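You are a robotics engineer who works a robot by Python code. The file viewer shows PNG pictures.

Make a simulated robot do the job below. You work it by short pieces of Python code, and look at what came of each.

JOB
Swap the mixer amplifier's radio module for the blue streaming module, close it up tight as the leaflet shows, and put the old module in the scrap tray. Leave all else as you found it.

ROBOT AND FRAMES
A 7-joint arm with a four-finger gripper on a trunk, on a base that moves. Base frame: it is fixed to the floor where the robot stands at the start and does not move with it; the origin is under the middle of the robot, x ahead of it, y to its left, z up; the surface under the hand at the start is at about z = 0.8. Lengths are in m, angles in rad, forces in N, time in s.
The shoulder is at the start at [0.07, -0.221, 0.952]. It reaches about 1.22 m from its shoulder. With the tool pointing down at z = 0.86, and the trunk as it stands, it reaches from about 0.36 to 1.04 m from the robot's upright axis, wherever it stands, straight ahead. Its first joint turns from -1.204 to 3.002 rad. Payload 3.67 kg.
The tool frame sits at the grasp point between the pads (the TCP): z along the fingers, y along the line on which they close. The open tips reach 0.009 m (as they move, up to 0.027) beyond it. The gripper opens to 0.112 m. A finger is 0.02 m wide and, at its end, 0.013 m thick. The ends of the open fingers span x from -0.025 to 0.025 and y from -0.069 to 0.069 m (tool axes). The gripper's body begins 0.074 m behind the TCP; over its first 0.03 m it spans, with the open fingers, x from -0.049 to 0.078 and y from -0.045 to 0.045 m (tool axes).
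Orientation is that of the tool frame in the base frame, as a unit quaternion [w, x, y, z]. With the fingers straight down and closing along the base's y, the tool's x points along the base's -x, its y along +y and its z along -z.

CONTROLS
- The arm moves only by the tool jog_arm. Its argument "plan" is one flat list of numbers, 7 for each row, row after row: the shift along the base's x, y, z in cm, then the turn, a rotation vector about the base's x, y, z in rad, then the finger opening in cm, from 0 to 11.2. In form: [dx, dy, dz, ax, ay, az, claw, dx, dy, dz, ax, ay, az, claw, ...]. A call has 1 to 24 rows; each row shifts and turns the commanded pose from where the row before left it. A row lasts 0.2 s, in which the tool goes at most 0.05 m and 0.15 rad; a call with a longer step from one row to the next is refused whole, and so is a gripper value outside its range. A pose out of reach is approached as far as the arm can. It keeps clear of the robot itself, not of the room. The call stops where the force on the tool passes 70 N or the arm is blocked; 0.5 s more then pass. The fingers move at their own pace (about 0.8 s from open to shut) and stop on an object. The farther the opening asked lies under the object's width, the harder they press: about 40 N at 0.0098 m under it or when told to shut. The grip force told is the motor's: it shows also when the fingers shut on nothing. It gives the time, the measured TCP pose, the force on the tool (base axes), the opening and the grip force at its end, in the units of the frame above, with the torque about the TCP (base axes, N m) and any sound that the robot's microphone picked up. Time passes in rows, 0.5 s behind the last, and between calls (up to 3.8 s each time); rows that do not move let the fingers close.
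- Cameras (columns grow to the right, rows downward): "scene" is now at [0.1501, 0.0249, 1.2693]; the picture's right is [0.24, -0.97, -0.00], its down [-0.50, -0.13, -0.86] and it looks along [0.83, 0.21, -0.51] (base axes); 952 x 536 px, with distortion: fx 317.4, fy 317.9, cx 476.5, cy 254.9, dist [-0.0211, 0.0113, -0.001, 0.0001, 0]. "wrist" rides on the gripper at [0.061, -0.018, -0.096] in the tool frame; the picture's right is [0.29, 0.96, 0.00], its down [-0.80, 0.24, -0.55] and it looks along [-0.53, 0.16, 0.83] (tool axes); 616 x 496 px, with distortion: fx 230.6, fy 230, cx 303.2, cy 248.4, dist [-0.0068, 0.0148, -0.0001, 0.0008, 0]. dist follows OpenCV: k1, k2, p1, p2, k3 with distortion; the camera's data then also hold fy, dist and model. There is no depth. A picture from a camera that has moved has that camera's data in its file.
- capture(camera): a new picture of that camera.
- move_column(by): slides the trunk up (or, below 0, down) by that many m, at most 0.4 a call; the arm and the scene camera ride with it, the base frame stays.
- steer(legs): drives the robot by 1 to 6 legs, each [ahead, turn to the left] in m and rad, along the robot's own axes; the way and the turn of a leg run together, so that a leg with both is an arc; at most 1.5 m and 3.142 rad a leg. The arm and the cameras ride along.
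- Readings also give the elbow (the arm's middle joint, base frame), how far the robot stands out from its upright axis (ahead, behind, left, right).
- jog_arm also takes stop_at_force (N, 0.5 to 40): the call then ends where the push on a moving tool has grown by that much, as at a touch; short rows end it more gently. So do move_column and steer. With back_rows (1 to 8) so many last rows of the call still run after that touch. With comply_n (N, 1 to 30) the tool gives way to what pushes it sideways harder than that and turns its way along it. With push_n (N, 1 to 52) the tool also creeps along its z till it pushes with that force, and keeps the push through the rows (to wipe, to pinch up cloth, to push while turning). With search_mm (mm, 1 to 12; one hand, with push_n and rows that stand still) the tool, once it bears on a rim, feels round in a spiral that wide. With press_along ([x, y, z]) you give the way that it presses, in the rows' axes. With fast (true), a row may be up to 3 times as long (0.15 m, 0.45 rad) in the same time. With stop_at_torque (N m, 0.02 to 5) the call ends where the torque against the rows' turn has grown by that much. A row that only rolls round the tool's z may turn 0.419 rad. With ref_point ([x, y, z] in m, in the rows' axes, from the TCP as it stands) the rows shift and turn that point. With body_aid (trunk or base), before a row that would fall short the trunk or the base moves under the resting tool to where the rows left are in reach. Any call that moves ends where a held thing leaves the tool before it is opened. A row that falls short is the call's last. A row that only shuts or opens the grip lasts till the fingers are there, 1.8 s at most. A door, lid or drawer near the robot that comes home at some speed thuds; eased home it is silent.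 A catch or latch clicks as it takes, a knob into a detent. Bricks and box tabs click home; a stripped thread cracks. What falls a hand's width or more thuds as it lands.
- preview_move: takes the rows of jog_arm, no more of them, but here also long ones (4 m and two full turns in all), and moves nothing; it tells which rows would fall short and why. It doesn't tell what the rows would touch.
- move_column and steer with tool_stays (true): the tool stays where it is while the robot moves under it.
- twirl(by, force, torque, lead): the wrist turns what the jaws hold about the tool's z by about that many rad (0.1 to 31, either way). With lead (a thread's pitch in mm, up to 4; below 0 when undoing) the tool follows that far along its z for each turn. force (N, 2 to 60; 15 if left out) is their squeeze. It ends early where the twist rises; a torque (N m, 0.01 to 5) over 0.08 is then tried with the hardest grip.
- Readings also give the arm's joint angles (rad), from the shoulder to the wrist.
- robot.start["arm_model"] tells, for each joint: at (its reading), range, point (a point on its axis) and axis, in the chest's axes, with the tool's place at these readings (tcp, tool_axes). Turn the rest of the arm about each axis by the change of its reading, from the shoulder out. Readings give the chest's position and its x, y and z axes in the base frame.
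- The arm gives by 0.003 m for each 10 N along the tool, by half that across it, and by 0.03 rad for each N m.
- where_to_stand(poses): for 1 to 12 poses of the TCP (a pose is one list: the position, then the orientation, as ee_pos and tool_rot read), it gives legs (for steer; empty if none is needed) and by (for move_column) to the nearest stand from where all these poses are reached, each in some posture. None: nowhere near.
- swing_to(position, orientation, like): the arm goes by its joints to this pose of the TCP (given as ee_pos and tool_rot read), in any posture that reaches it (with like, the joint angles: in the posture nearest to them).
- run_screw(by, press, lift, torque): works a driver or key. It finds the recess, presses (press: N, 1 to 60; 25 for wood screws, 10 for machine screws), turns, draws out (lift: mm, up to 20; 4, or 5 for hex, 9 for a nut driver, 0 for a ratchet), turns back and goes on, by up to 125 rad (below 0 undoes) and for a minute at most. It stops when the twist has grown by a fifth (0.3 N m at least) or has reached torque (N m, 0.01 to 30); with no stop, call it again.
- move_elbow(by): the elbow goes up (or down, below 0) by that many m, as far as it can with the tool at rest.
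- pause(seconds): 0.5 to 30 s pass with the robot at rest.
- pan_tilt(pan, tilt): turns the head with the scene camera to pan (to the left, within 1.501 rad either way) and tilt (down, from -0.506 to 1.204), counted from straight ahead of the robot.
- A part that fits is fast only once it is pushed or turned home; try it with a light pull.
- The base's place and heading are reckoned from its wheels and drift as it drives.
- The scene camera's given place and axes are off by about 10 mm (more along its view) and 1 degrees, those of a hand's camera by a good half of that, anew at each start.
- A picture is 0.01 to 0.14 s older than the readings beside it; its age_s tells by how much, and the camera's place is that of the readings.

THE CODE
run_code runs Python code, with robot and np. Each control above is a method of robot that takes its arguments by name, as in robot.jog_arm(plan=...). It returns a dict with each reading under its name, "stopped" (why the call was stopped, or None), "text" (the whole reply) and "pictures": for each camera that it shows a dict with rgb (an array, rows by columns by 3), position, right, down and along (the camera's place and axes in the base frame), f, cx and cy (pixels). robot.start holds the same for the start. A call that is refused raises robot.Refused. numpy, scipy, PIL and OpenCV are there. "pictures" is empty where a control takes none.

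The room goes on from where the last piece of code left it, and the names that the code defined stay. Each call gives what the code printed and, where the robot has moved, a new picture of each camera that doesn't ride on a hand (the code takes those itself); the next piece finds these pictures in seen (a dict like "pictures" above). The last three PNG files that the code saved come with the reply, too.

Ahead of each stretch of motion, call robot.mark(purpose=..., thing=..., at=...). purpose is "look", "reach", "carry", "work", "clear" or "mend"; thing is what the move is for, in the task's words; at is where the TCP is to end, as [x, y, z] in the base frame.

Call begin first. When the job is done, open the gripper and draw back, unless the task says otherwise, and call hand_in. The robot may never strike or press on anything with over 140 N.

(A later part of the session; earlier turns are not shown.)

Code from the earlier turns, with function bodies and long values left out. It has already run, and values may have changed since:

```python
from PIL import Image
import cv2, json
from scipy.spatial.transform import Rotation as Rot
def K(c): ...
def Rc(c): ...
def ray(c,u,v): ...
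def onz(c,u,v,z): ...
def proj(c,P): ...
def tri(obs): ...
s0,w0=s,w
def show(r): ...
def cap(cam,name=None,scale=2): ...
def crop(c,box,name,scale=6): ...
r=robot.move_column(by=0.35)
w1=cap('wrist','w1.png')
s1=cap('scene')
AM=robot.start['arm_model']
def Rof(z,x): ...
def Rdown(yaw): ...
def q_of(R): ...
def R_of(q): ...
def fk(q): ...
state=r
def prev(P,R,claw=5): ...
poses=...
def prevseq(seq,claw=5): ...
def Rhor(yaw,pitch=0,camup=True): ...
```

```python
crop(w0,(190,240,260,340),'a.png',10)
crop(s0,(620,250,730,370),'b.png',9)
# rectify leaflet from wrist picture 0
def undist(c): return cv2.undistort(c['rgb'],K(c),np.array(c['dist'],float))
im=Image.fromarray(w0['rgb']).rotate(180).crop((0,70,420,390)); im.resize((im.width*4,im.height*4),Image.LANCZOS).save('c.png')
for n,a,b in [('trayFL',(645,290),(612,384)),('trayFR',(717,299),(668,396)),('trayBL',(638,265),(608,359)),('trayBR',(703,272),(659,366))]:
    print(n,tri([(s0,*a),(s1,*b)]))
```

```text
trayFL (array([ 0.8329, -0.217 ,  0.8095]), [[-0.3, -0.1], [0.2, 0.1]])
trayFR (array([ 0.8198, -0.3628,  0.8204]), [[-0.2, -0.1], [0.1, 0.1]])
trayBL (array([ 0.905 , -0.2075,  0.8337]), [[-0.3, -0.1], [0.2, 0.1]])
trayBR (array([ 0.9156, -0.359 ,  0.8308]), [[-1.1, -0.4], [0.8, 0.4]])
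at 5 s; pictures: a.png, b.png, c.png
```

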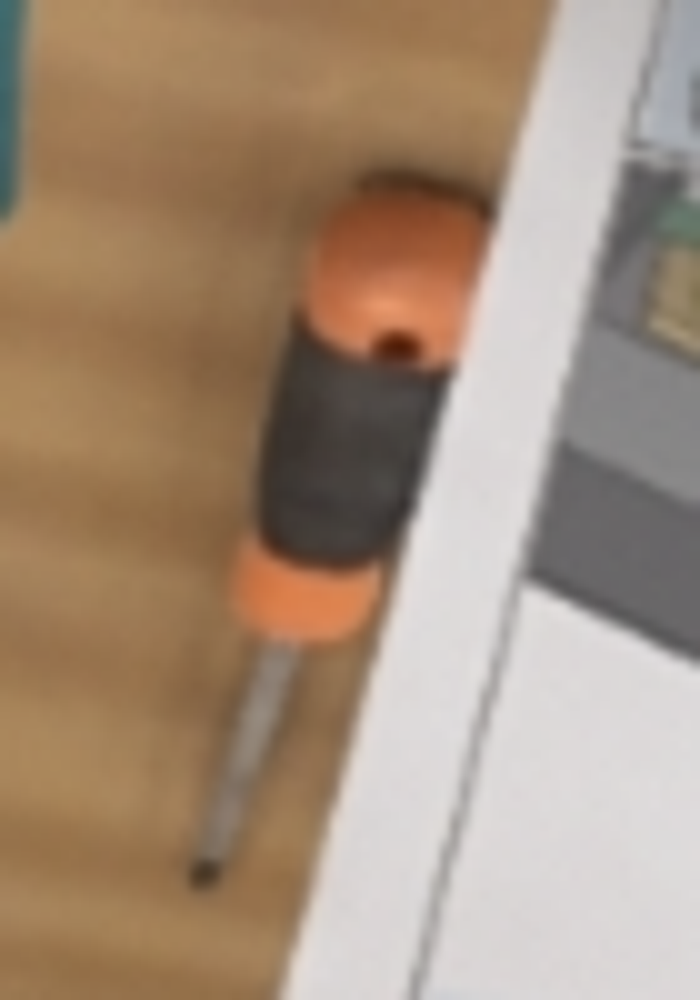

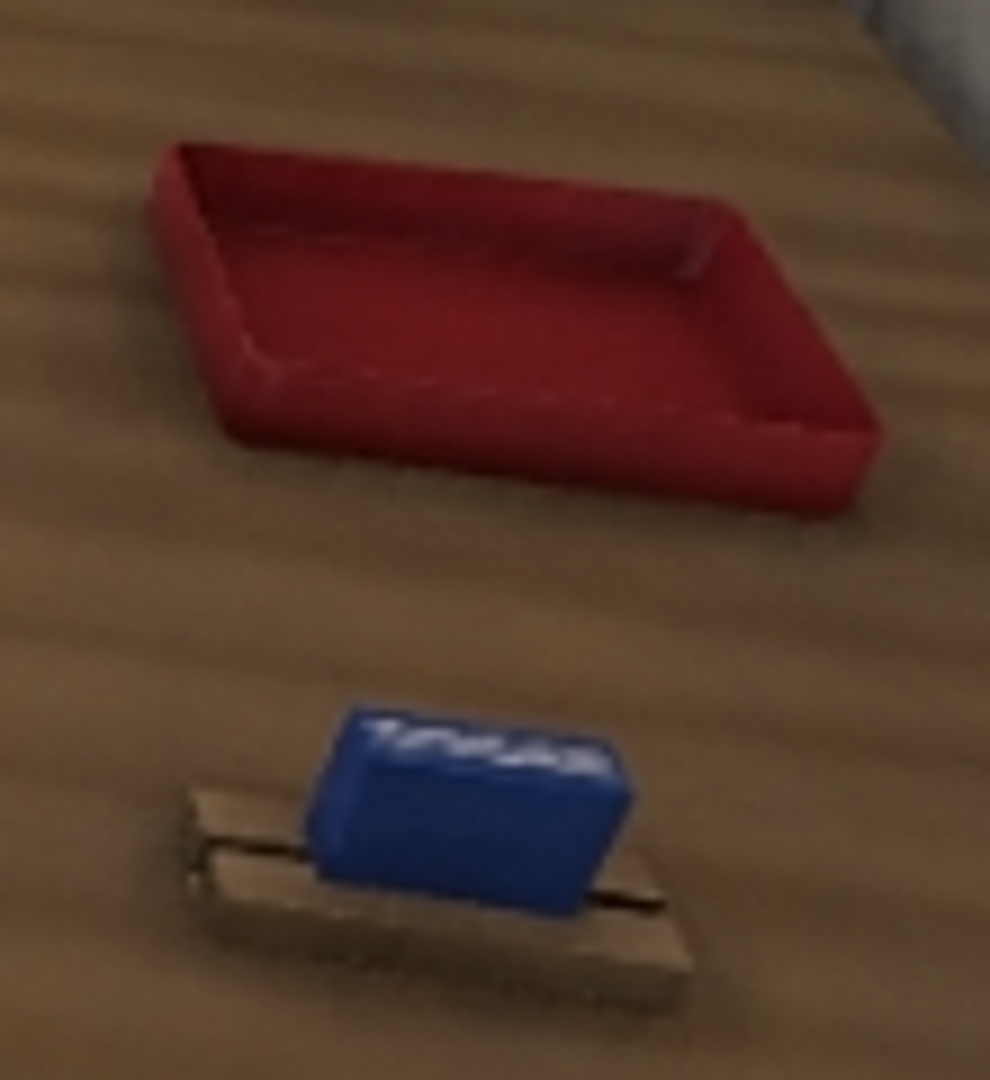

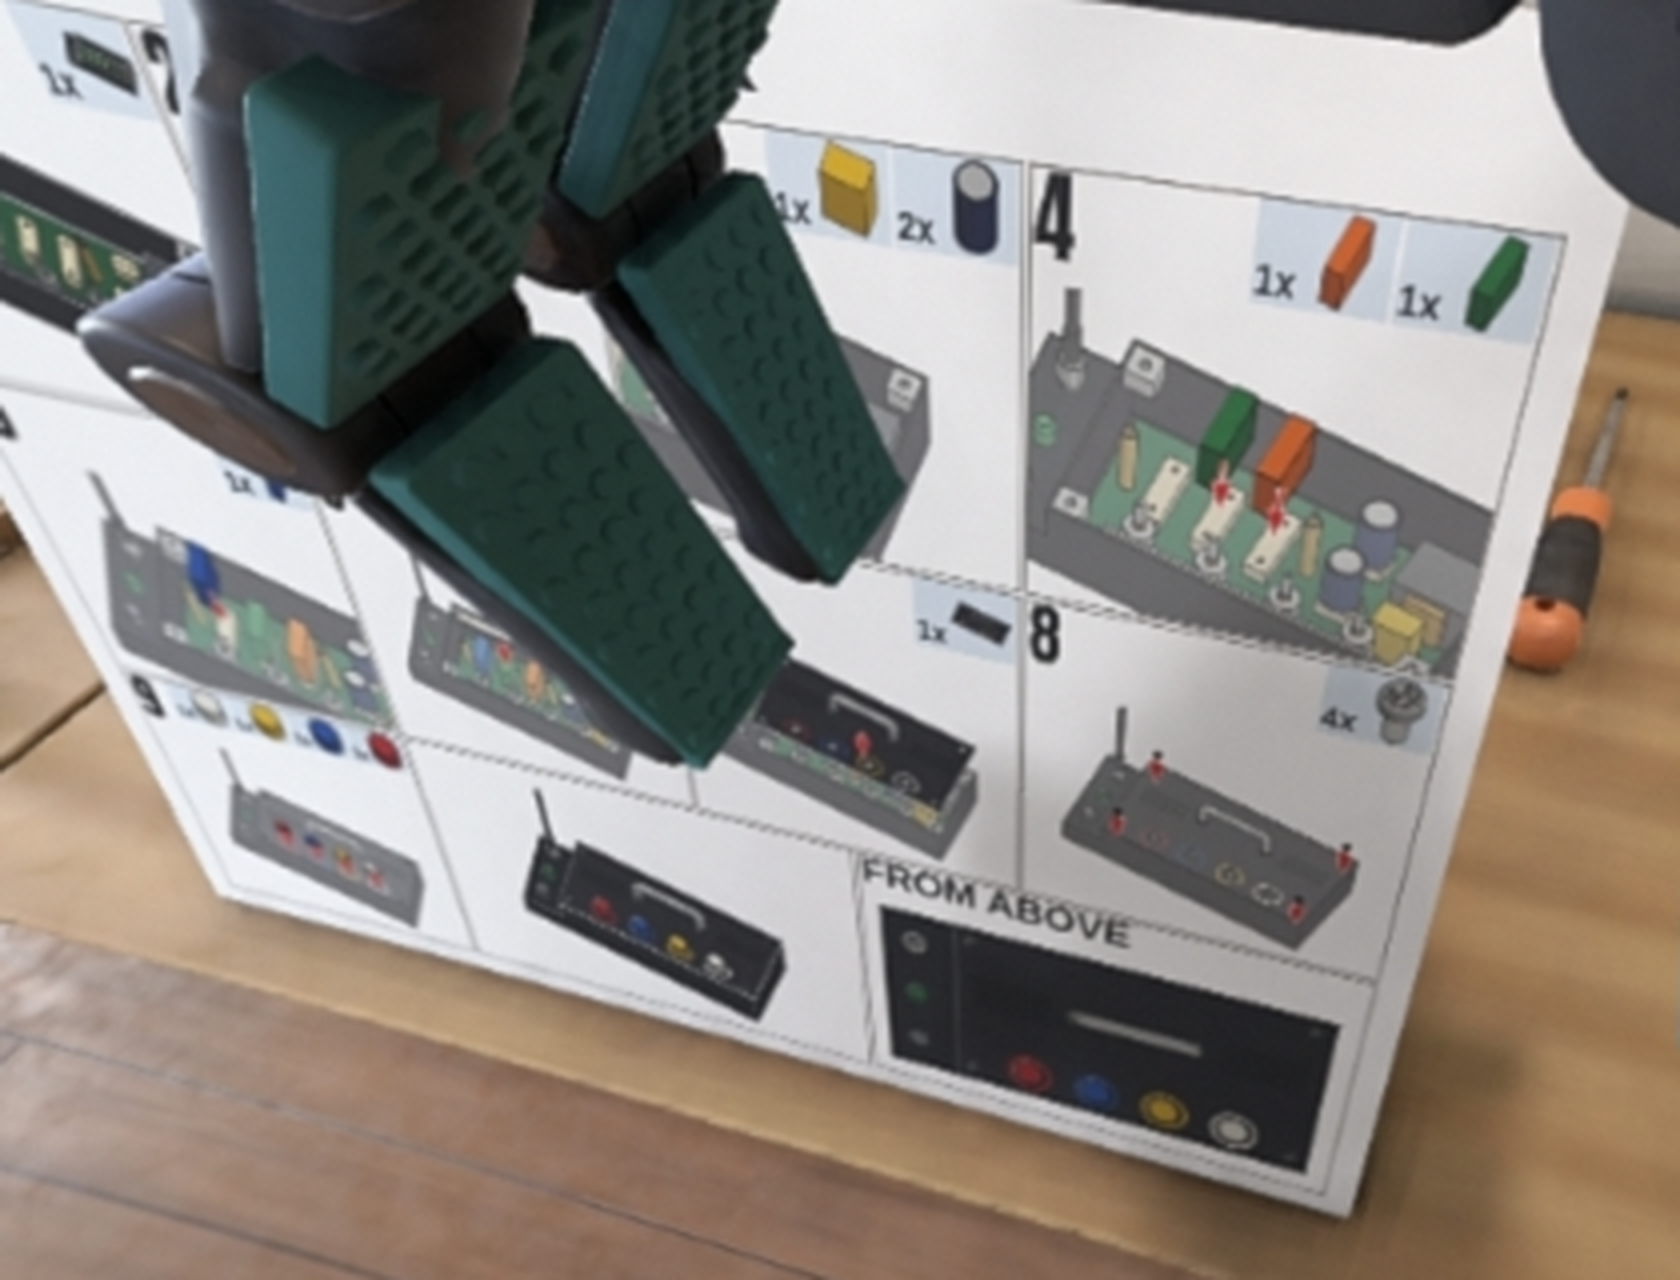

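```python
print([onz(w1,u,v,0) for u,v in ((615,0),(450,0),(335,25),(615,150))])
for (bx,by,th) in [(0.1,0.28,0),(0.1,0.28,0.2),(0.08,0.26,0.3),(0.05,0.25,0.5),(0.13,0.3,0.0)]:
    print('----',bx,by,th)
    Rz=Rot.from_rotvec([0,0,-th]).as_matrix()
    T=lambda p,R:(Rz@(np.array(p)-[bx,by,0]),Rz@R)
    for nm,pe,yaw,pit in (('edge',[0.56,-0.11,0.816],0,0),('edge-',[0.56,-0.11,0.816],-0.3,0),('tray',[0.78,-0.3,0.845],0,0.12)):
      for camup in (False,True):
        Rd=Rdown(yaw+(np.pi-0.01 if camup else 0));pe=np.array(pe)
        seq=[T([0.86,0.3,1.15],Rdown(np.pi/2)),T([0.88,-0.06,0.83],Rdown(np.pi-0.12 if camup else -0.12)),T(pe+[0.04,0,0.02],Rd),T(pe-[0.06,0,0],Rhor(yaw,pit,camup)),T(pe,Rhor(yaw,pit,camup)),T([0.8,-0.11,1.2],Rd),T([0.98,0.42,1.04],Rd)]
        print(nm,camup,prevseq(seq)['text'][:120].replace('\n',' | '))
```

```text
[array([-0.0954,  1.2057,  0.    ]), array([0.0615, 0.535 , 0.    ]), array([0.2724, 0.0736, 0.    ]), array([0.3349, 1.8369, 0.    ])]
---- 0.1 0.28 0
edge False every row is in reach
edge True would fall short: row 4, 5, 6 (row 4: joint 5 at its end (1 is at the shoulder); short by 0.067 m and 1.03 rad; another 
edge- False every row is in reach
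edge- True would fall short: row 4, 5, 6 (row 4: joint 5 at its end (1 is at the shoulder); short by 0.067 m and 1.03 rad; another 
tray False every row is in reach
tray True would fall short: row 4, 5, 6 (row 4: joint 5 at its end (1 is at the shoulder); short by 0.043 m and 0.611 rad; another
---- 0.1 0.28 0.2
edge False every row is in reach
edge True would fall short: row 4, 5, 6 (row 4: joint 2, 5 at its end (1 is at the shoulder); short by 0.052 m and 0.785 rad; anot
edge- False would fall short: row 6, 7 (row 6: joint 4 at its end (1 is at the shoulder); short by 0.322 m and 1.117 rad; another po
edge- True would fall short: row 4, 5, 6 (row 4: joint 2, 5 at its end (1 is at the shoulder); short by 0.065 m and 0.995 rad; anot
tray False every row is in reach
tray True every row is in reach
---- 0.08 0.26 0.3
edge False would fall short: row 6 (row 6: joint 4 at its end (1 is at the shoulder); short by 0.284 m and 0.977 rad; another postu
edge True would fall short: row 4, 5, 6 (row 4: joint 2, 5 at its end (1 is at the shoulder); short by 0.055 m and 0.838 rad; anot
edge- False would fall short: row 6, 7 (row 6: joint 4 at its end (1 is at the shoulder); short by 0.326 m and 1.117 rad; another po
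edge- True would fall short: row 4, 5, 6 (row 4: joint 2, 4, 5 at its end (1 is at the shoulder); short by 0.066 m and 1.012 rad; a
tray False every row is in reach
tray True would fall short: row 4, 5 (row 4: joint 2, 5 at its end (1 is at the shoulder); short by 0.007 m and 0.087 rad; another
---- 0.05 0.25 0.5
edge False every row is in reach
edge True would fall short: row 4, 5, 6 (row 4: joint 2, 5 at its end (1 is at the shoulder); short by 0.059 m and 0.89 rad; anoth
edge- False would fall short: row 6, 7 (row 6: joint 4 at its end (1 is at the shoulder); short by 0.319 m and 1.1 rad; another post
edge- True would fall short: row 4, 5, 6 (row 4: joint 2, 5 at its end (1 is at the shoulder); short by 0.065 m and 0.995 rad; anot
tray False every row is in reach
tray True every row is in reach
---- 0.13 0.3 0.0
edge False every row is in reach
edge True would fall short: row 4, 5, 6 (row 4: joint 2, 5 at its end (1 is at the shoulder); short by 0.043 m and 0.663 rad; anot
edge- False would fall short: row 6 (row 6: joint 4 at its end (1 is at the shoulder); short by 0.305 m and 1.047 rad; another postu
edge- True would fall short: row 4, 5, 6 (row 4: joint 5 at its end (1 is at the shoulder); short by 0.069 m and 1.065 rad; another
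tray False every row is in reach
tray True every row is in reach
at 5 s; pictures: scene
```

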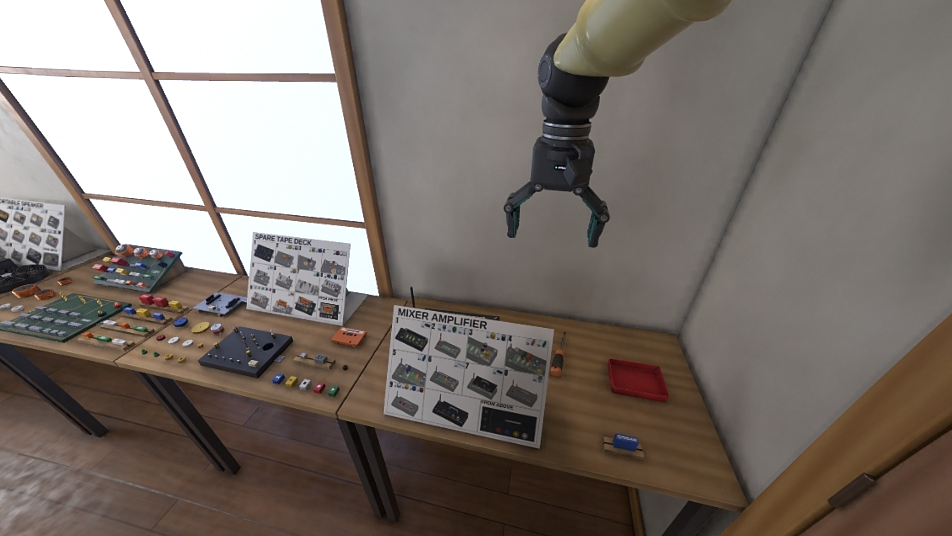

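```python
robot.mark(purpose='reach',thing='mixer amplifier',at=[0.745,0.32,1.39])
a=float(np.arctan2(0.29,0.11)); d=float(np.hypot(0.29,0.11))
r=robot.steer(legs=[[0,a],[d,0],[0,-a]]); show(r); state=r
w2=cap('wrist','w2.png'); s2=cap('scene')
```

```text
{'stopped': None, 'clock': 13.1, 'ee_pos': [0.7447, 0.3217, 1.3895], 'tool_rot': [0.0, -0.005, 1.0, 0.001], 'wrist_force': [-0.1, 0.0, -0.4], 'torque': [-0.01, -0.01, 0.01], 'opening': 0.1119, 'grasp_force': 0.1, 'joint angles': [2.862, -0.03, 0.476, 1.768, -0.112, -1.115, 0.515], 'elbow': [0.3541, 0.1, 1.7901]}
  > trunk travel left (down, up): [-0.748, 0.092]
  > robot x, y, heading: [0.1104, 0.2868, 0.003]
at 13 s; pictures: scene, w2.png
```

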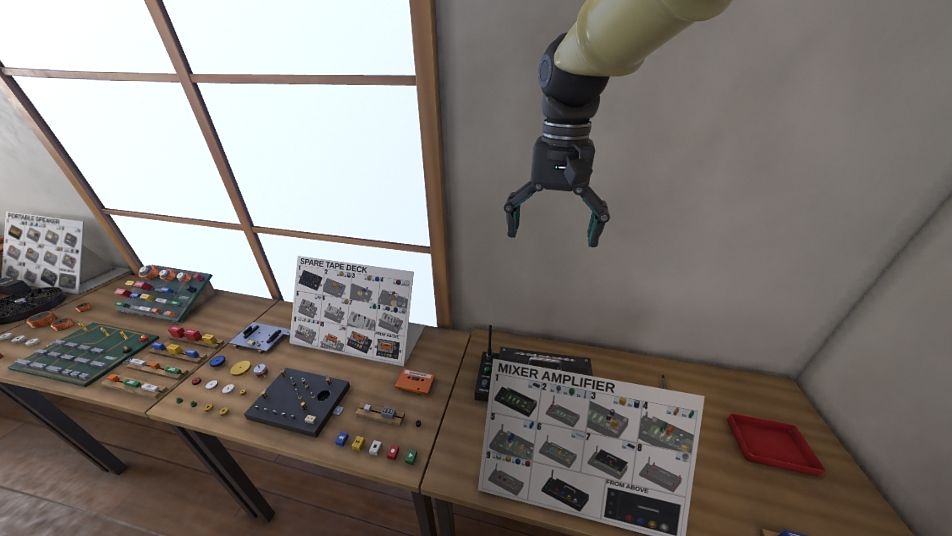

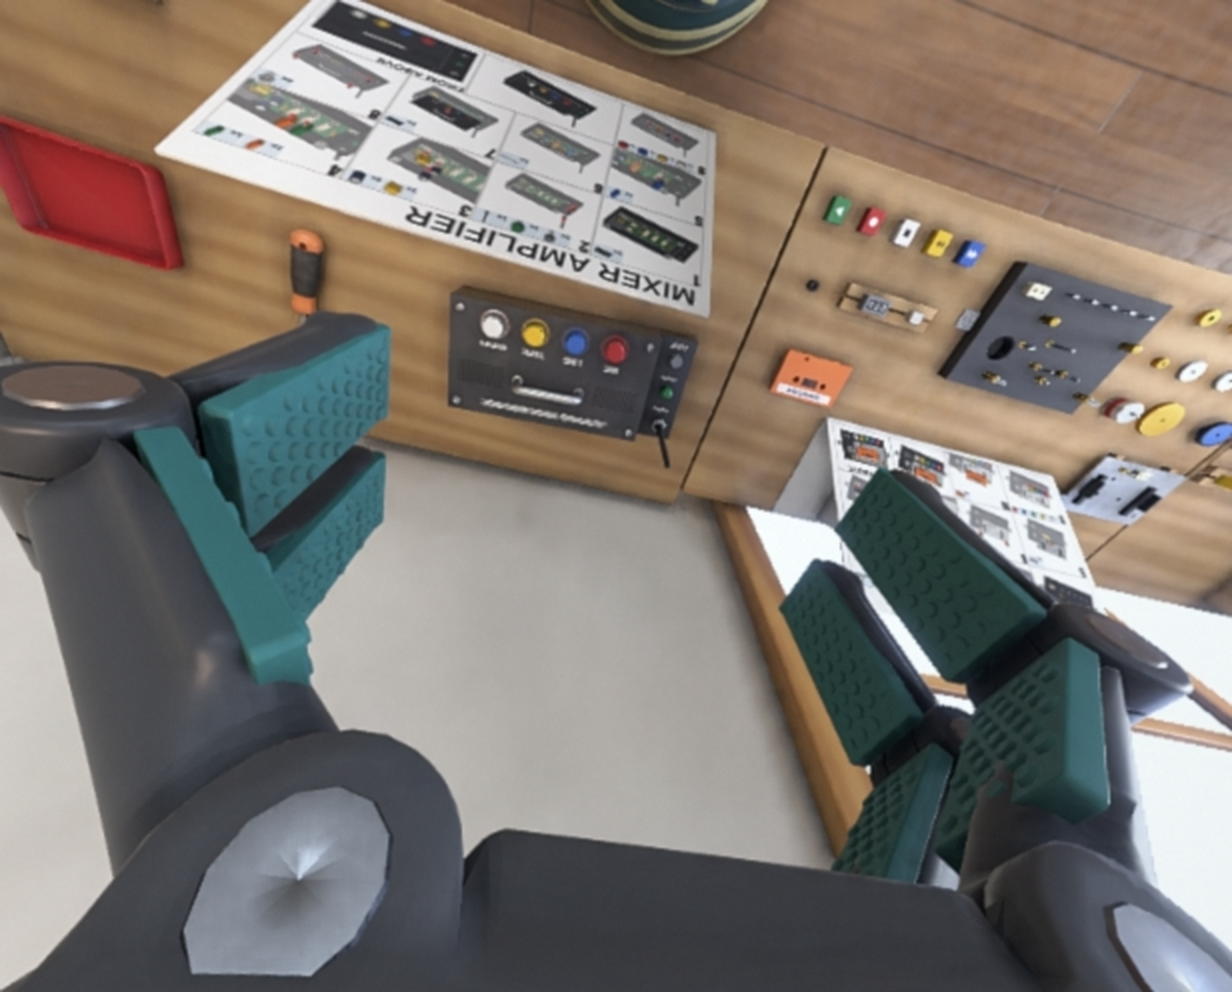

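```python
from scipy.spatial.transform import Slerp
import pickle
V={}
def snap(name,scale=2,save=True):
    rr=robot.capture(camera='wrist'); c=rr['pictures']['wrist']
    c['p']=np.array(rr.get('ee_pos',state['ee_pos'])); c['q']=rr.get('tool_rot',state['tool_rot']); c['open']=rr.get('opening',state['opening'])
    V[name]=c
    if save:
        im=Image.fromarray(c['rgb']); im.resize((int(im.width*scale),int(im.height*scale)),Image.LANCZOS).save(name+'.png')
    return c
snap('w2',save=False)
def cur(): return np.array(state['ee_pos'],float),R_of(state['tool_rot'])
CLAW=[11.2]
def rows_for(wps,vmax=0.045,wmax=0.135,start=None,blend=0.03):
    # wps: list of (P,R,claw_cm); flowing path with rounded corners and eased ends
    p0,R0=start if start is not None else cur()
    Ps=[p0]+[np.array(w[0],float) for w in wps]; Rs=[R0]+[w[1] for w in wps]; Cs=[CLAW[0]]+[w[2] for w in wps]
    seg=[max(np.linalg.norm(Ps[i+1]-Ps[i])/vmax,Rot.from_matrix(Rs[i+1]@Rs[i].T).magnitude()/wmax,1e-3) for i in range(len(wps))]
    S=np.r_[0,np.cumsum(seg)];L=S[-1]
    n=max(1,int(np.ceil(L+(1.0 if L>1.5 else 0))))
    wt=np.ones(n)
    if n>=3: wt[0]=wt[-1]=0.5
    ss=np.cumsum(wt)/wt.sum()*L
    sl=Slerp(S,Rot.from_matrix(np.array(Rs)));plan=[];pp,Rp=p0,R0
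    for s_ in ss:
        s_=min(s_,L);P=np.array([np.interp(s_,S,[p[k] for p in Ps]) for k in range(3)]);R=sl(s_).as_matrix()
        c=float(np.interp(s_,S,Cs))
        plan.append(list((P-pp)*100)+list(Rot.from_matrix(R@Rp.T).as_rotvec())+[c]);pp,Rp=P,R
    return plan
def run(rows,quiet=False,**kw):
    global state
    for i in range(0,len(rows),24):
        r=robot.jog_arm(plan=[float(x) for row in rows[i:i+24] for x in row],**kw); state=r
        CLAW[0]=rows[i:i+24][-1][6]
        if r['stopped']: break
    if not quiet: show(r)
    return r
def go(wps,vmax=0.045,wmax=0.135,quiet=False,hold=None,**kw):
    rows=rows_for(wps,vmax,wmax)
    if hold is not None:
        for x in rows: x[6]=hold
    return run(rows,quiet,**kw)
def grip(c,quiet=False): return run([[0,0,0,0,0,0,c]],quiet)
robot.mark(purpose='reach',thing='white knob',at=[0.87,0.215,0.89])
go([([0.85,0.28,1.12],Rdown(0.5),9)])
snap('k1')
```

```text
{'stopped': None, 'clock': 16.0, 'ee_pos': [0.8497, 0.2788, 1.1202], 'tool_rot': [-0.001, -0.249, 0.968, -0.001], 'wrist_force': [-0.3, -0.2, -0.1], 'torque': [0.0, 0.01, -0.02], 'opening': 0.0899, 'grasp_force': 0.2, 'joint angles': [2.417, -0.007, 0.405, 1.738, -0.384, -0.761, 0.108], 'elbow': [0.5506, 0.0856, 1.6681]}
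  > joints allow a turn about the tool's z of: [1.396, -3.665]
  > trunk travel left (down, up): [-0.748, 0.092]
  > robot x, y, heading: [0.1104, 0.2868, 0.004]
at 16 s; pictures: scene, k1.png
```

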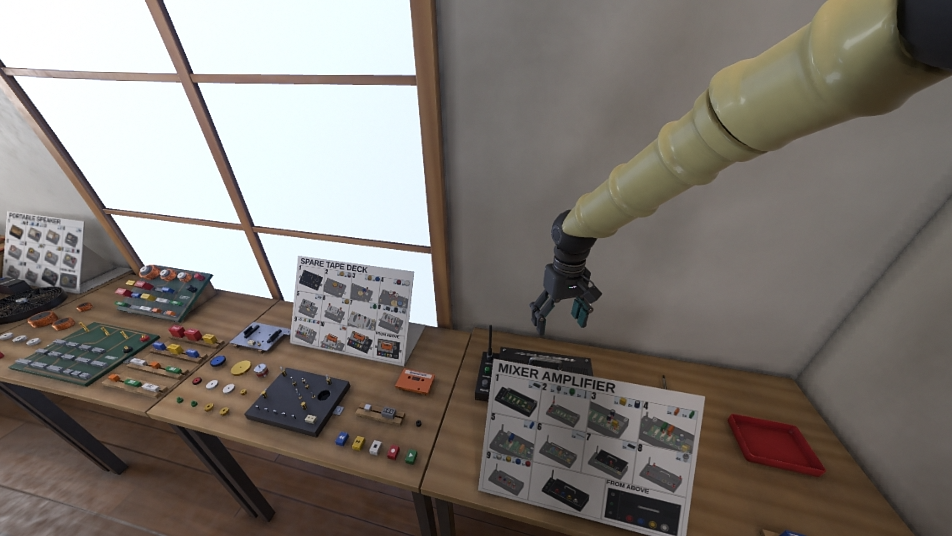

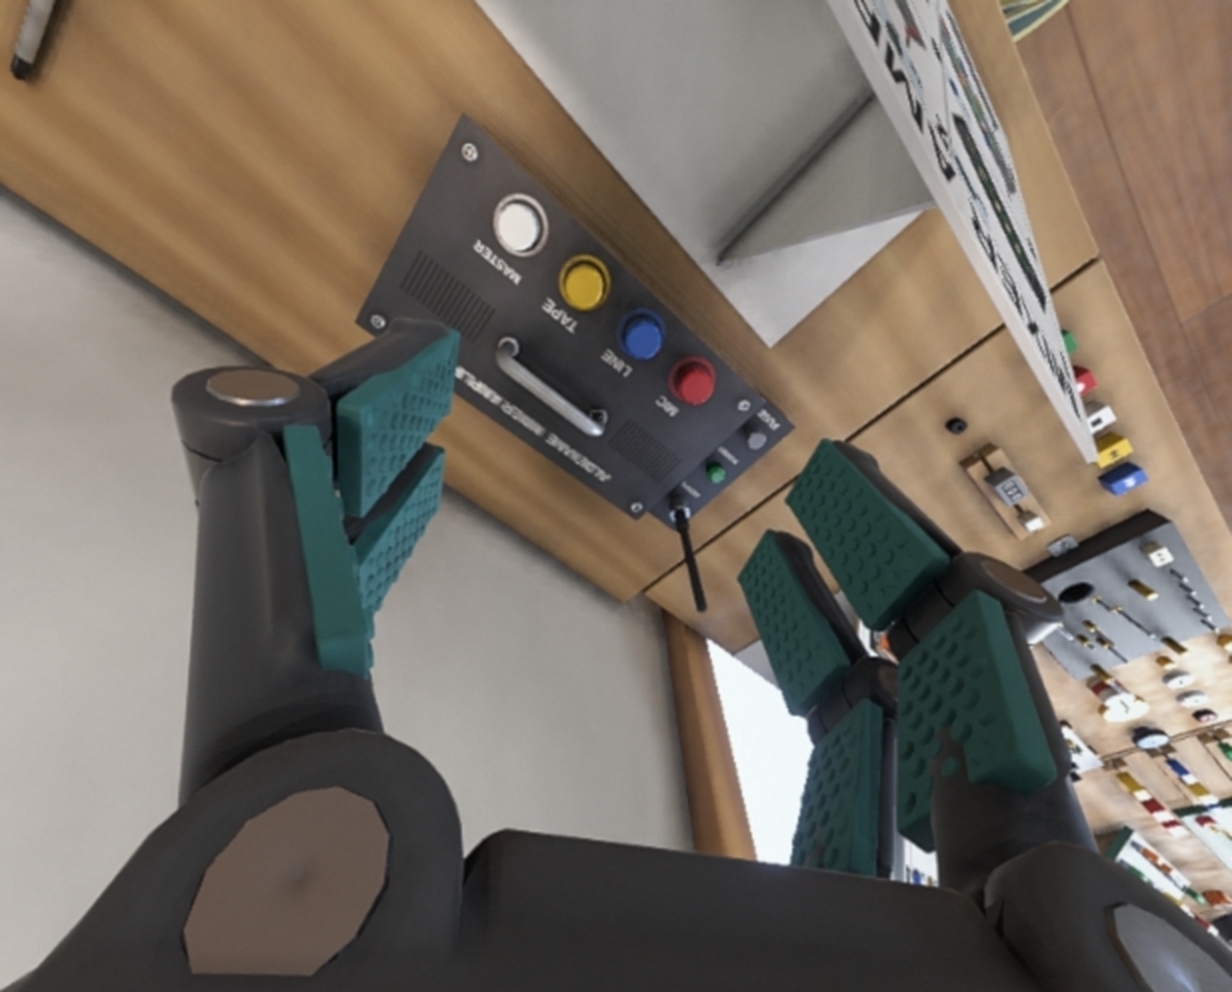

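```python
w2=V['w2'];k1=V['k1']
print(k1['p'],k1['q'],k1['position'])
pts={'white':((492,324),(517,224)),'yellow':((534,334),(583,285)),'blue':((575,343),(643,338)),'red':((616,351),(695,383)),
'sFR':((460,306),(469,151)),'sBR':((456,399),(378,322)),'sBL':((629,433),(636,507)),'sFL':((650,347),(743,405)),'ant':((667,465),(701,608)),'leafTL':((708,316),(1093,461))}
for n,(a,b) in pts.items(): print(n,tri([(w2,a[0]/2,a[1]/2),(k1,b[0]/2,b[1]/2)]))
go([([0.865,0.215,0.99],Rdown(np.pi/2),6)])
snap('k2')
```

```text
[0.8497 0.2788 1.1202] [-0.001, -0.249, 0.968, -0.001] [0.8049 0.2351 1.2157]
white (array([0.8532, 0.2088, 0.902 ]), [[-0.1, -0.1], [0.1, 0.3]])
yellow (array([0.8506, 0.2595, 0.897 ]), [[-0.2, -0.3], [0.0, 0.8]])
blue (array([0.8459, 0.311 , 0.8964]), [[-0.2, -0.5], [-0.2, 1.0]])
red (array([0.842 , 0.364 , 0.8875]), [[-0.2, -0.7], [-0.4, 1.2]])
sFR (array([0.8462, 0.1673, 0.8947]), [[-0.1, -0.0], [0.2, 0.3]])
sBR (array([0.9695, 0.1768, 0.8869]), [[0.3, -0.4], [-0.9, 0.4]])
sBL (array([0.9521, 0.4205, 0.877 ]), [[0.1, -0.4], [-0.4, 0.6]])
sFL (array([0.8266, 0.4056, 0.881 ]), [[-0.1, -0.3], [-0.2, 0.6]])
ant (array([0.9319, 0.459 , 0.9847]), [[0.1, -0.4], [-0.5, 0.6]])
leafTL (array([0.741 , 0.4101, 1.0737]), [[-0.1, -0.8], [-1.0, 1.8]])
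{'stopped': None, 'clock': 18.6, 'ee_pos': [0.8643, 0.2146, 0.9902], 'tool_rot': [0.0, -0.705, 0.709, 0.0], 'wrist_force': [0.1, 0.4, 0.1], 'torque': [-0.04, 0.02, -0.01], 'opening': 0.0604, 'grasp_force': 0.3, 'joint angles': [2.171, 0.19, 0.475, 1.733, -0.822, -0.698, -0.73], 'elbow': [0.6232, -0.0101, 1.563]}
  > joints allow a turn about the tool's z of: [3.142, -2.443]
  > trunk travel left (down, up): [-0.748, 0.092]
  > robot x, y, heading: [0.1104, 0.2868, 0.004]
at 19 s; pictures: scene, k2.png
```

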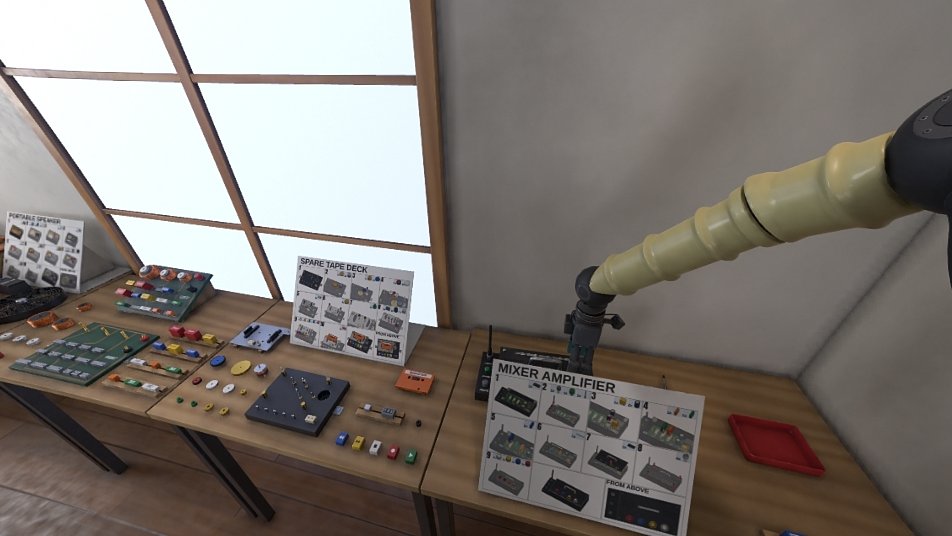

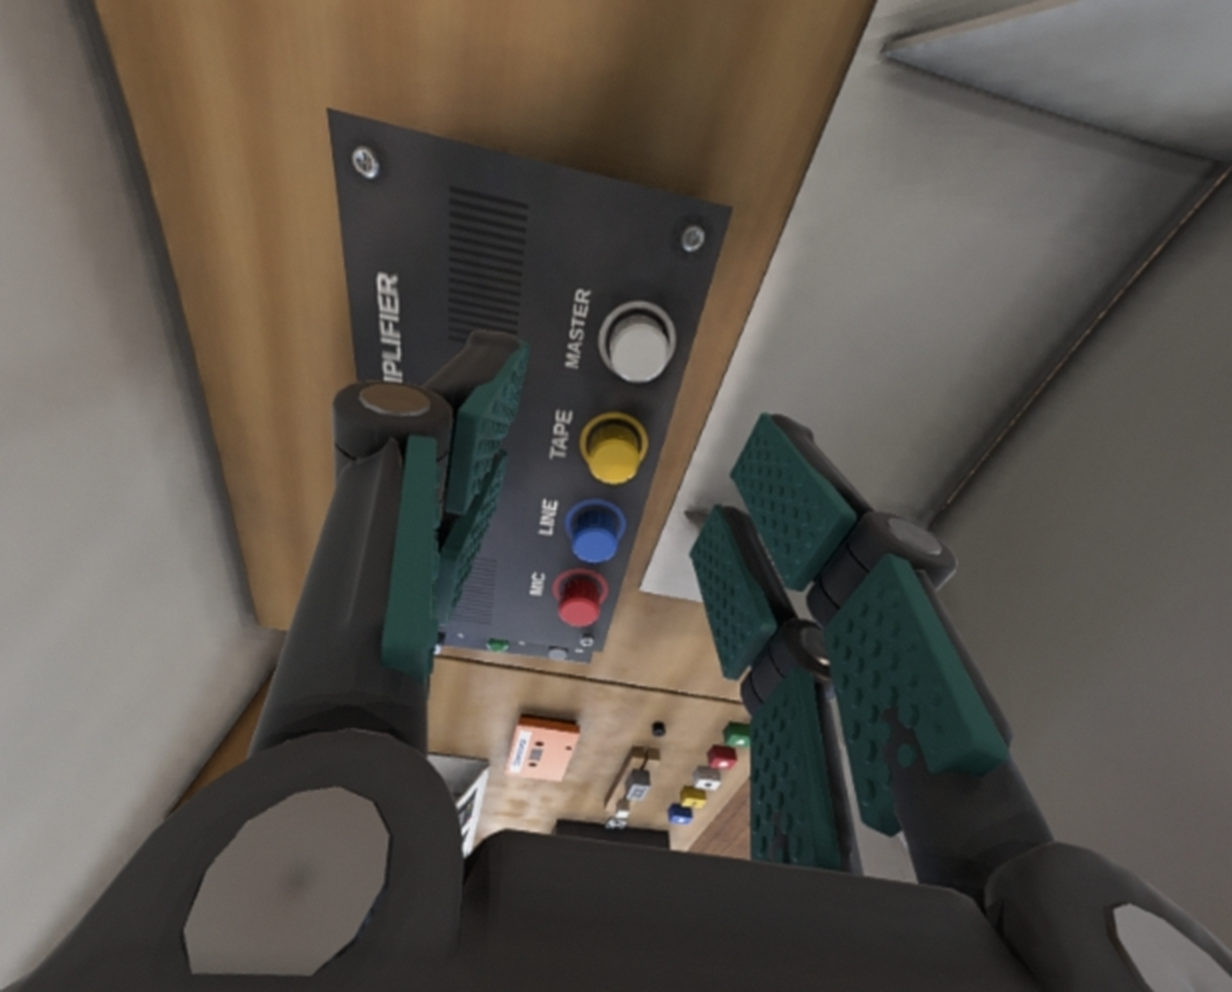

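```python
from scipy.optimize import least_squares
CAL=np.zeros(6)
def cc(c,cal=None):
    cal=CAL if cal is None else cal
    R=Rc(c); U,_,Vt=np.linalg.svd(R); R=U@Vt
    R2=R@Rot.from_rotvec(cal[:3]).as_matrix(); d=dict(c)
    d['position']=np.array(c['position'])+R@cal[3:]; d['right'],d['down'],d['along']=R2.T
    return d
def projf(c,P):
    q=(np.asarray(P,float)-np.array(c['position']))@Rc(c); z=np.maximum(q[...,2],1e-4); x=q[...,0]/z;y=q[...,1]/z
    k1_,k2_,p1,p2,k3=c['dist'];r2=x*x+y*y;f=1+k1_*r2+k2_*r2*r2+k3*r2**3
    xd=x*f+2*p1*x*y+p2*(r2+2*x*x);yd=y*f+p1*(r2+2*y*y)+2*p2*x*y
    return np.stack([c['f']*xd+c['cx'],c['fy']*yd+c['cy']],-1)
def ortho(c,x0,x1,y0,y1,z,res=0.0003):
    # picture: up = +x, left = +y
    xs=np.arange(x1,x0,-res);ys=np.arange(y1,y0,-res);X,Y=np.meshgrid(xs,ys,indexing='ij')
    uv=projf(c,np.stack([X,Y,np.full_like(X,z)],-1)).astype(np.float32)
    return cv2.remap(c['rgb'],uv[...,0],uv[...,1],cv2.INTER_CUBIC)
def grid(img,x0,x1,y0,y1,res,step=0.01):
    img=img.copy()
    for x in np.arange(np.ceil(x0/step)*step,x1,step):
        v=int(round((x1-x)/res)); cv2.line(img,(0,v),(12,v),(0,255,255),1); cv2.putText(img,'%.3f'%x,(14,v+4),0,0.4,(0,255,255),1)
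        for y in np.arange(np.ceil(y0/step)*step,y1,step): cv2.circle(img,(int(round((y1-y)/res)),v),1,(0,255,255),-1)
    for i,y in enumerate(np.arange(np.ceil(y0/step)*step,y1,step)):
        u=int(round((y1-y)/res)); cv2.putText(img,'%.3f'%y,(u-18,12+12*(i%2)),0,0.4,(0,255,255),1)
    return img
k2=V['k2']
obs={'white':{'w2':(492,324),'k1':(517,224),'k2':(639,351)},'yellow':{'w2':(534,334),'k1':(583,285),'k2':(613,459)},'blue':{'w2':(575,343),'k1':(643,338),'k2':(595,543)},'red':{'w2':(616,351),'k1':(695,383),'k2':(579,609)},
'sFR':{'w2':(460,306),'k1':(469,151),'k2':(692,238)},'sBR':{'w2':(456,399),'k1':(378,322),'k2':(365,162)},'sFL':{'w2':(650,347),'k1':(743,405),'k2':(587,641)},'sBL':{'w2':(629,433),'k1':(636,507)},
'cFR':{'w2':(451,292),'k1':(464,113),'k2':(732,207)},'cBR':{'w2':(447,405),'k1':(356,322),'k2':(328,108)},
'ant':{'w2':(667,465),'k1':(701,608)},'leafTL':{'w2':(708,316),'k1':(1093,461)},'blk':{'w2':(812,285),'k1':(956,425),'k2':(658,729)},'redb':{'w2':(874,220),'k2':(722,757)},'grn':{'w2':(667,392),'k1':(716,474),'k2':(497,646)},'foot':{'k1':(772,347),'k2':(640,591)}}
OBS={n:{k:((u-0.5)/2,(v-0.5)/2) for k,(u,v) in o.items()} for n,o in obs.items()}
def bundle(OBS,same_z=(),prior=True,sig=0.4):
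    names=list(OBS);P0=np.array([tri([(cc(V[k]),*uv) for k,uv in OBS[n].items()])[0] for n in names])
    def res(x):
        cams={k:cc(V[k],x[:6]) for k in {k for o in OBS.values() for k in o}};P=x[6:].reshape(-1,3);out=[]
        for i,n in enumerate(names):
            for k,uv in OBS[n].items(): out+=list((projf(cams[k],P[i])-uv)/sig)
        for g in same_z:
            z=np.array([P[names.index(n),2] for n in g]); out+=list((z-z.mean())/0.0003)
        out+=list(x[:3]/0.01)+list(x[3:6]/0.005)
        return np.array(out)
    s=least_squares(res,np.r_[CAL,P0.ravel()],loss='soft_l1',x_scale=0.001)
    cov=np.linalg.inv(s.jac.T@s.jac)
    print('rms px',np.sqrt(np.mean(s.fun**2))*sig,'cal',s.x[:6],'sd',np.sqrt(np.diag(cov))[:6])
    return s.x[:6],dict(zip(names,s.x[6:].reshape(-1,3)))
CAL,PT=bundle(OBS,[('white','yellow','blue','red'),('sFR','sBR','sFL','sBL'),('cFR','cBR')])
for n,p in PT.items(): print(n,p)
z=PT['cFR'][2]
ims=[grid(ortho(cc(V[k]),0.81,1.0,0.13,0.48,z,0.0003),0.81,1.0,0.13,0.48,0.0003,0.02) for k in ('k1','k2')]
Image.fromarray(np.vstack(ims)).save('a.png')
```

```text
rms px 0.32950374823564743 cal [ 0.003   0.0015 -0.0016 -0.0035  0.0001  0.0006] sd [0.0022 0.002  0.0068 0.001  0.0028 0.0042]
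white [0.8569 0.2046 0.8937]
yellow [0.8524 0.2563 0.8938]
blue [0.8469 0.3079 0.8939]
red [0.842  0.359  0.8939]
sFR [0.8499 0.1607 0.8803]
sBR [0.9723 0.1727 0.8803]
sFL [0.8265 0.4021 0.8804]
sBL [0.9503 0.415  0.8804]
cFR [0.8381 0.1467 0.8739]
cBR [0.9872 0.1612 0.8739]
ant [0.932  0.4552 0.984 ]
leafTL [0.7419 0.4071 1.0723]
blk [0.7007 0.5885 0.8189]
redb [0.6127 0.6222 0.8189]
grn [0.8832 0.4485 0.8625]
foot [0.7827 0.4076 0.8165]
at 19 s; pictures: a.png
```

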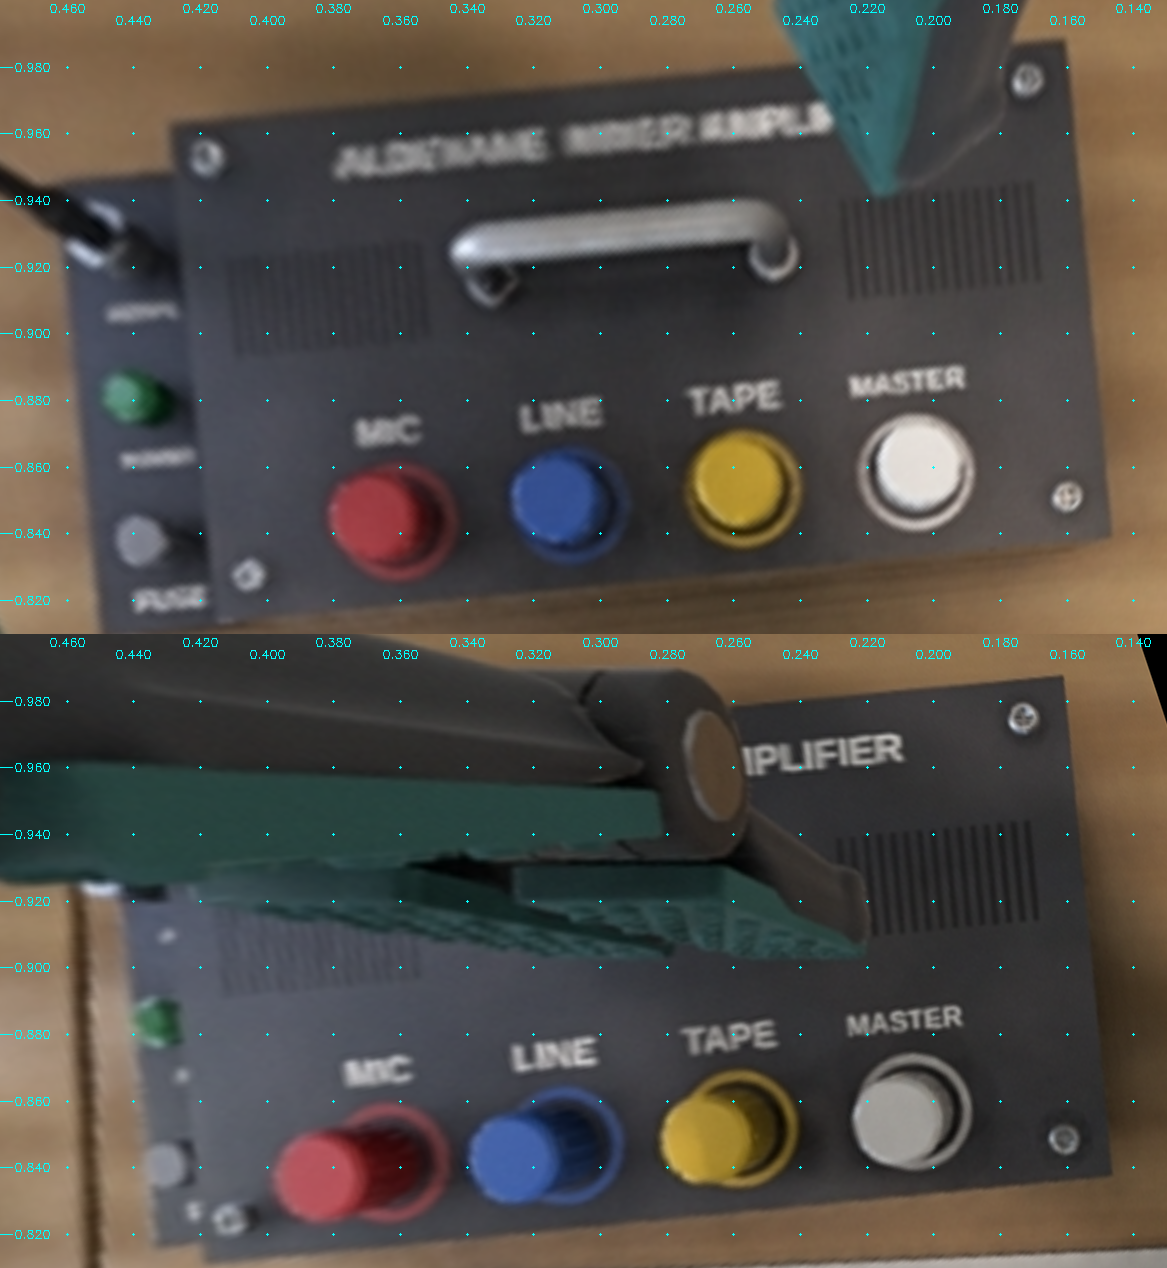

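```python
def zoom(c,box,scale=8,step=10,gain=1.0):
    im=Image.fromarray(c['rgb']).crop(box); a=np.array(im.resize((im.width*scale,im.height*scale),Image.BICUBIC))
    if gain!=1: a=(255*(a/255.)**(1/gain)).astype(np.uint8)
    a=np.ascontiguousarray(a)
    for u in range(-(-box[0]//step)*step,box[2],step):
        U=int((u-box[0]+0.5)*scale); cv2.putText(a,str(u),(U-12,12),0,0.4,(255,255,0),1)
        for v in range(-(-box[1]//step)*step,box[3],step): cv2.circle(a,(U,int((v-box[1]+0.5)*scale)),1,(255,255,0),-1)
    for v in range(-(-box[1]//step)*step,box[3],step): cv2.putText(a,str(v),(0,int((v-box[1]+0.5)*scale)+4),0,0.4,(255,255,0),1)
    return a
def sv(name,*rows):
    rows=[np.hstack([np.pad(a,((0,max(b.shape[0] for b in r)-a.shape[0]),(0,4),(0,0))) for a in r]) if isinstance(r,(list,tuple)) else r for r in rows]
    W=max(r.shape[1] for r in rows); Image.fromarray(np.vstack([np.pad(r,((0,4),(0,W-r.shape[1]),(0,0))) for r in rows])).save(name)
sv('a.png',[zoom(V['w2'],(150,150,220,280),8,gain=1.4),zoom(V['w2'],(380,220,470,350),8,gain=1.4)])
sv('b.png',[zoom(k1,(180,150,250,280),8,gain=1.4),zoom(k1,(355,200,445,330),8,gain=1.4)])
sv('c.png',[zoom(k2,(215,155,285,285),8,gain=1.4),zoom(k2,(330,190,420,320),8,gain=1.4)])
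```

```text
at 19 s; pictures: a.png, b.png, c.png
```

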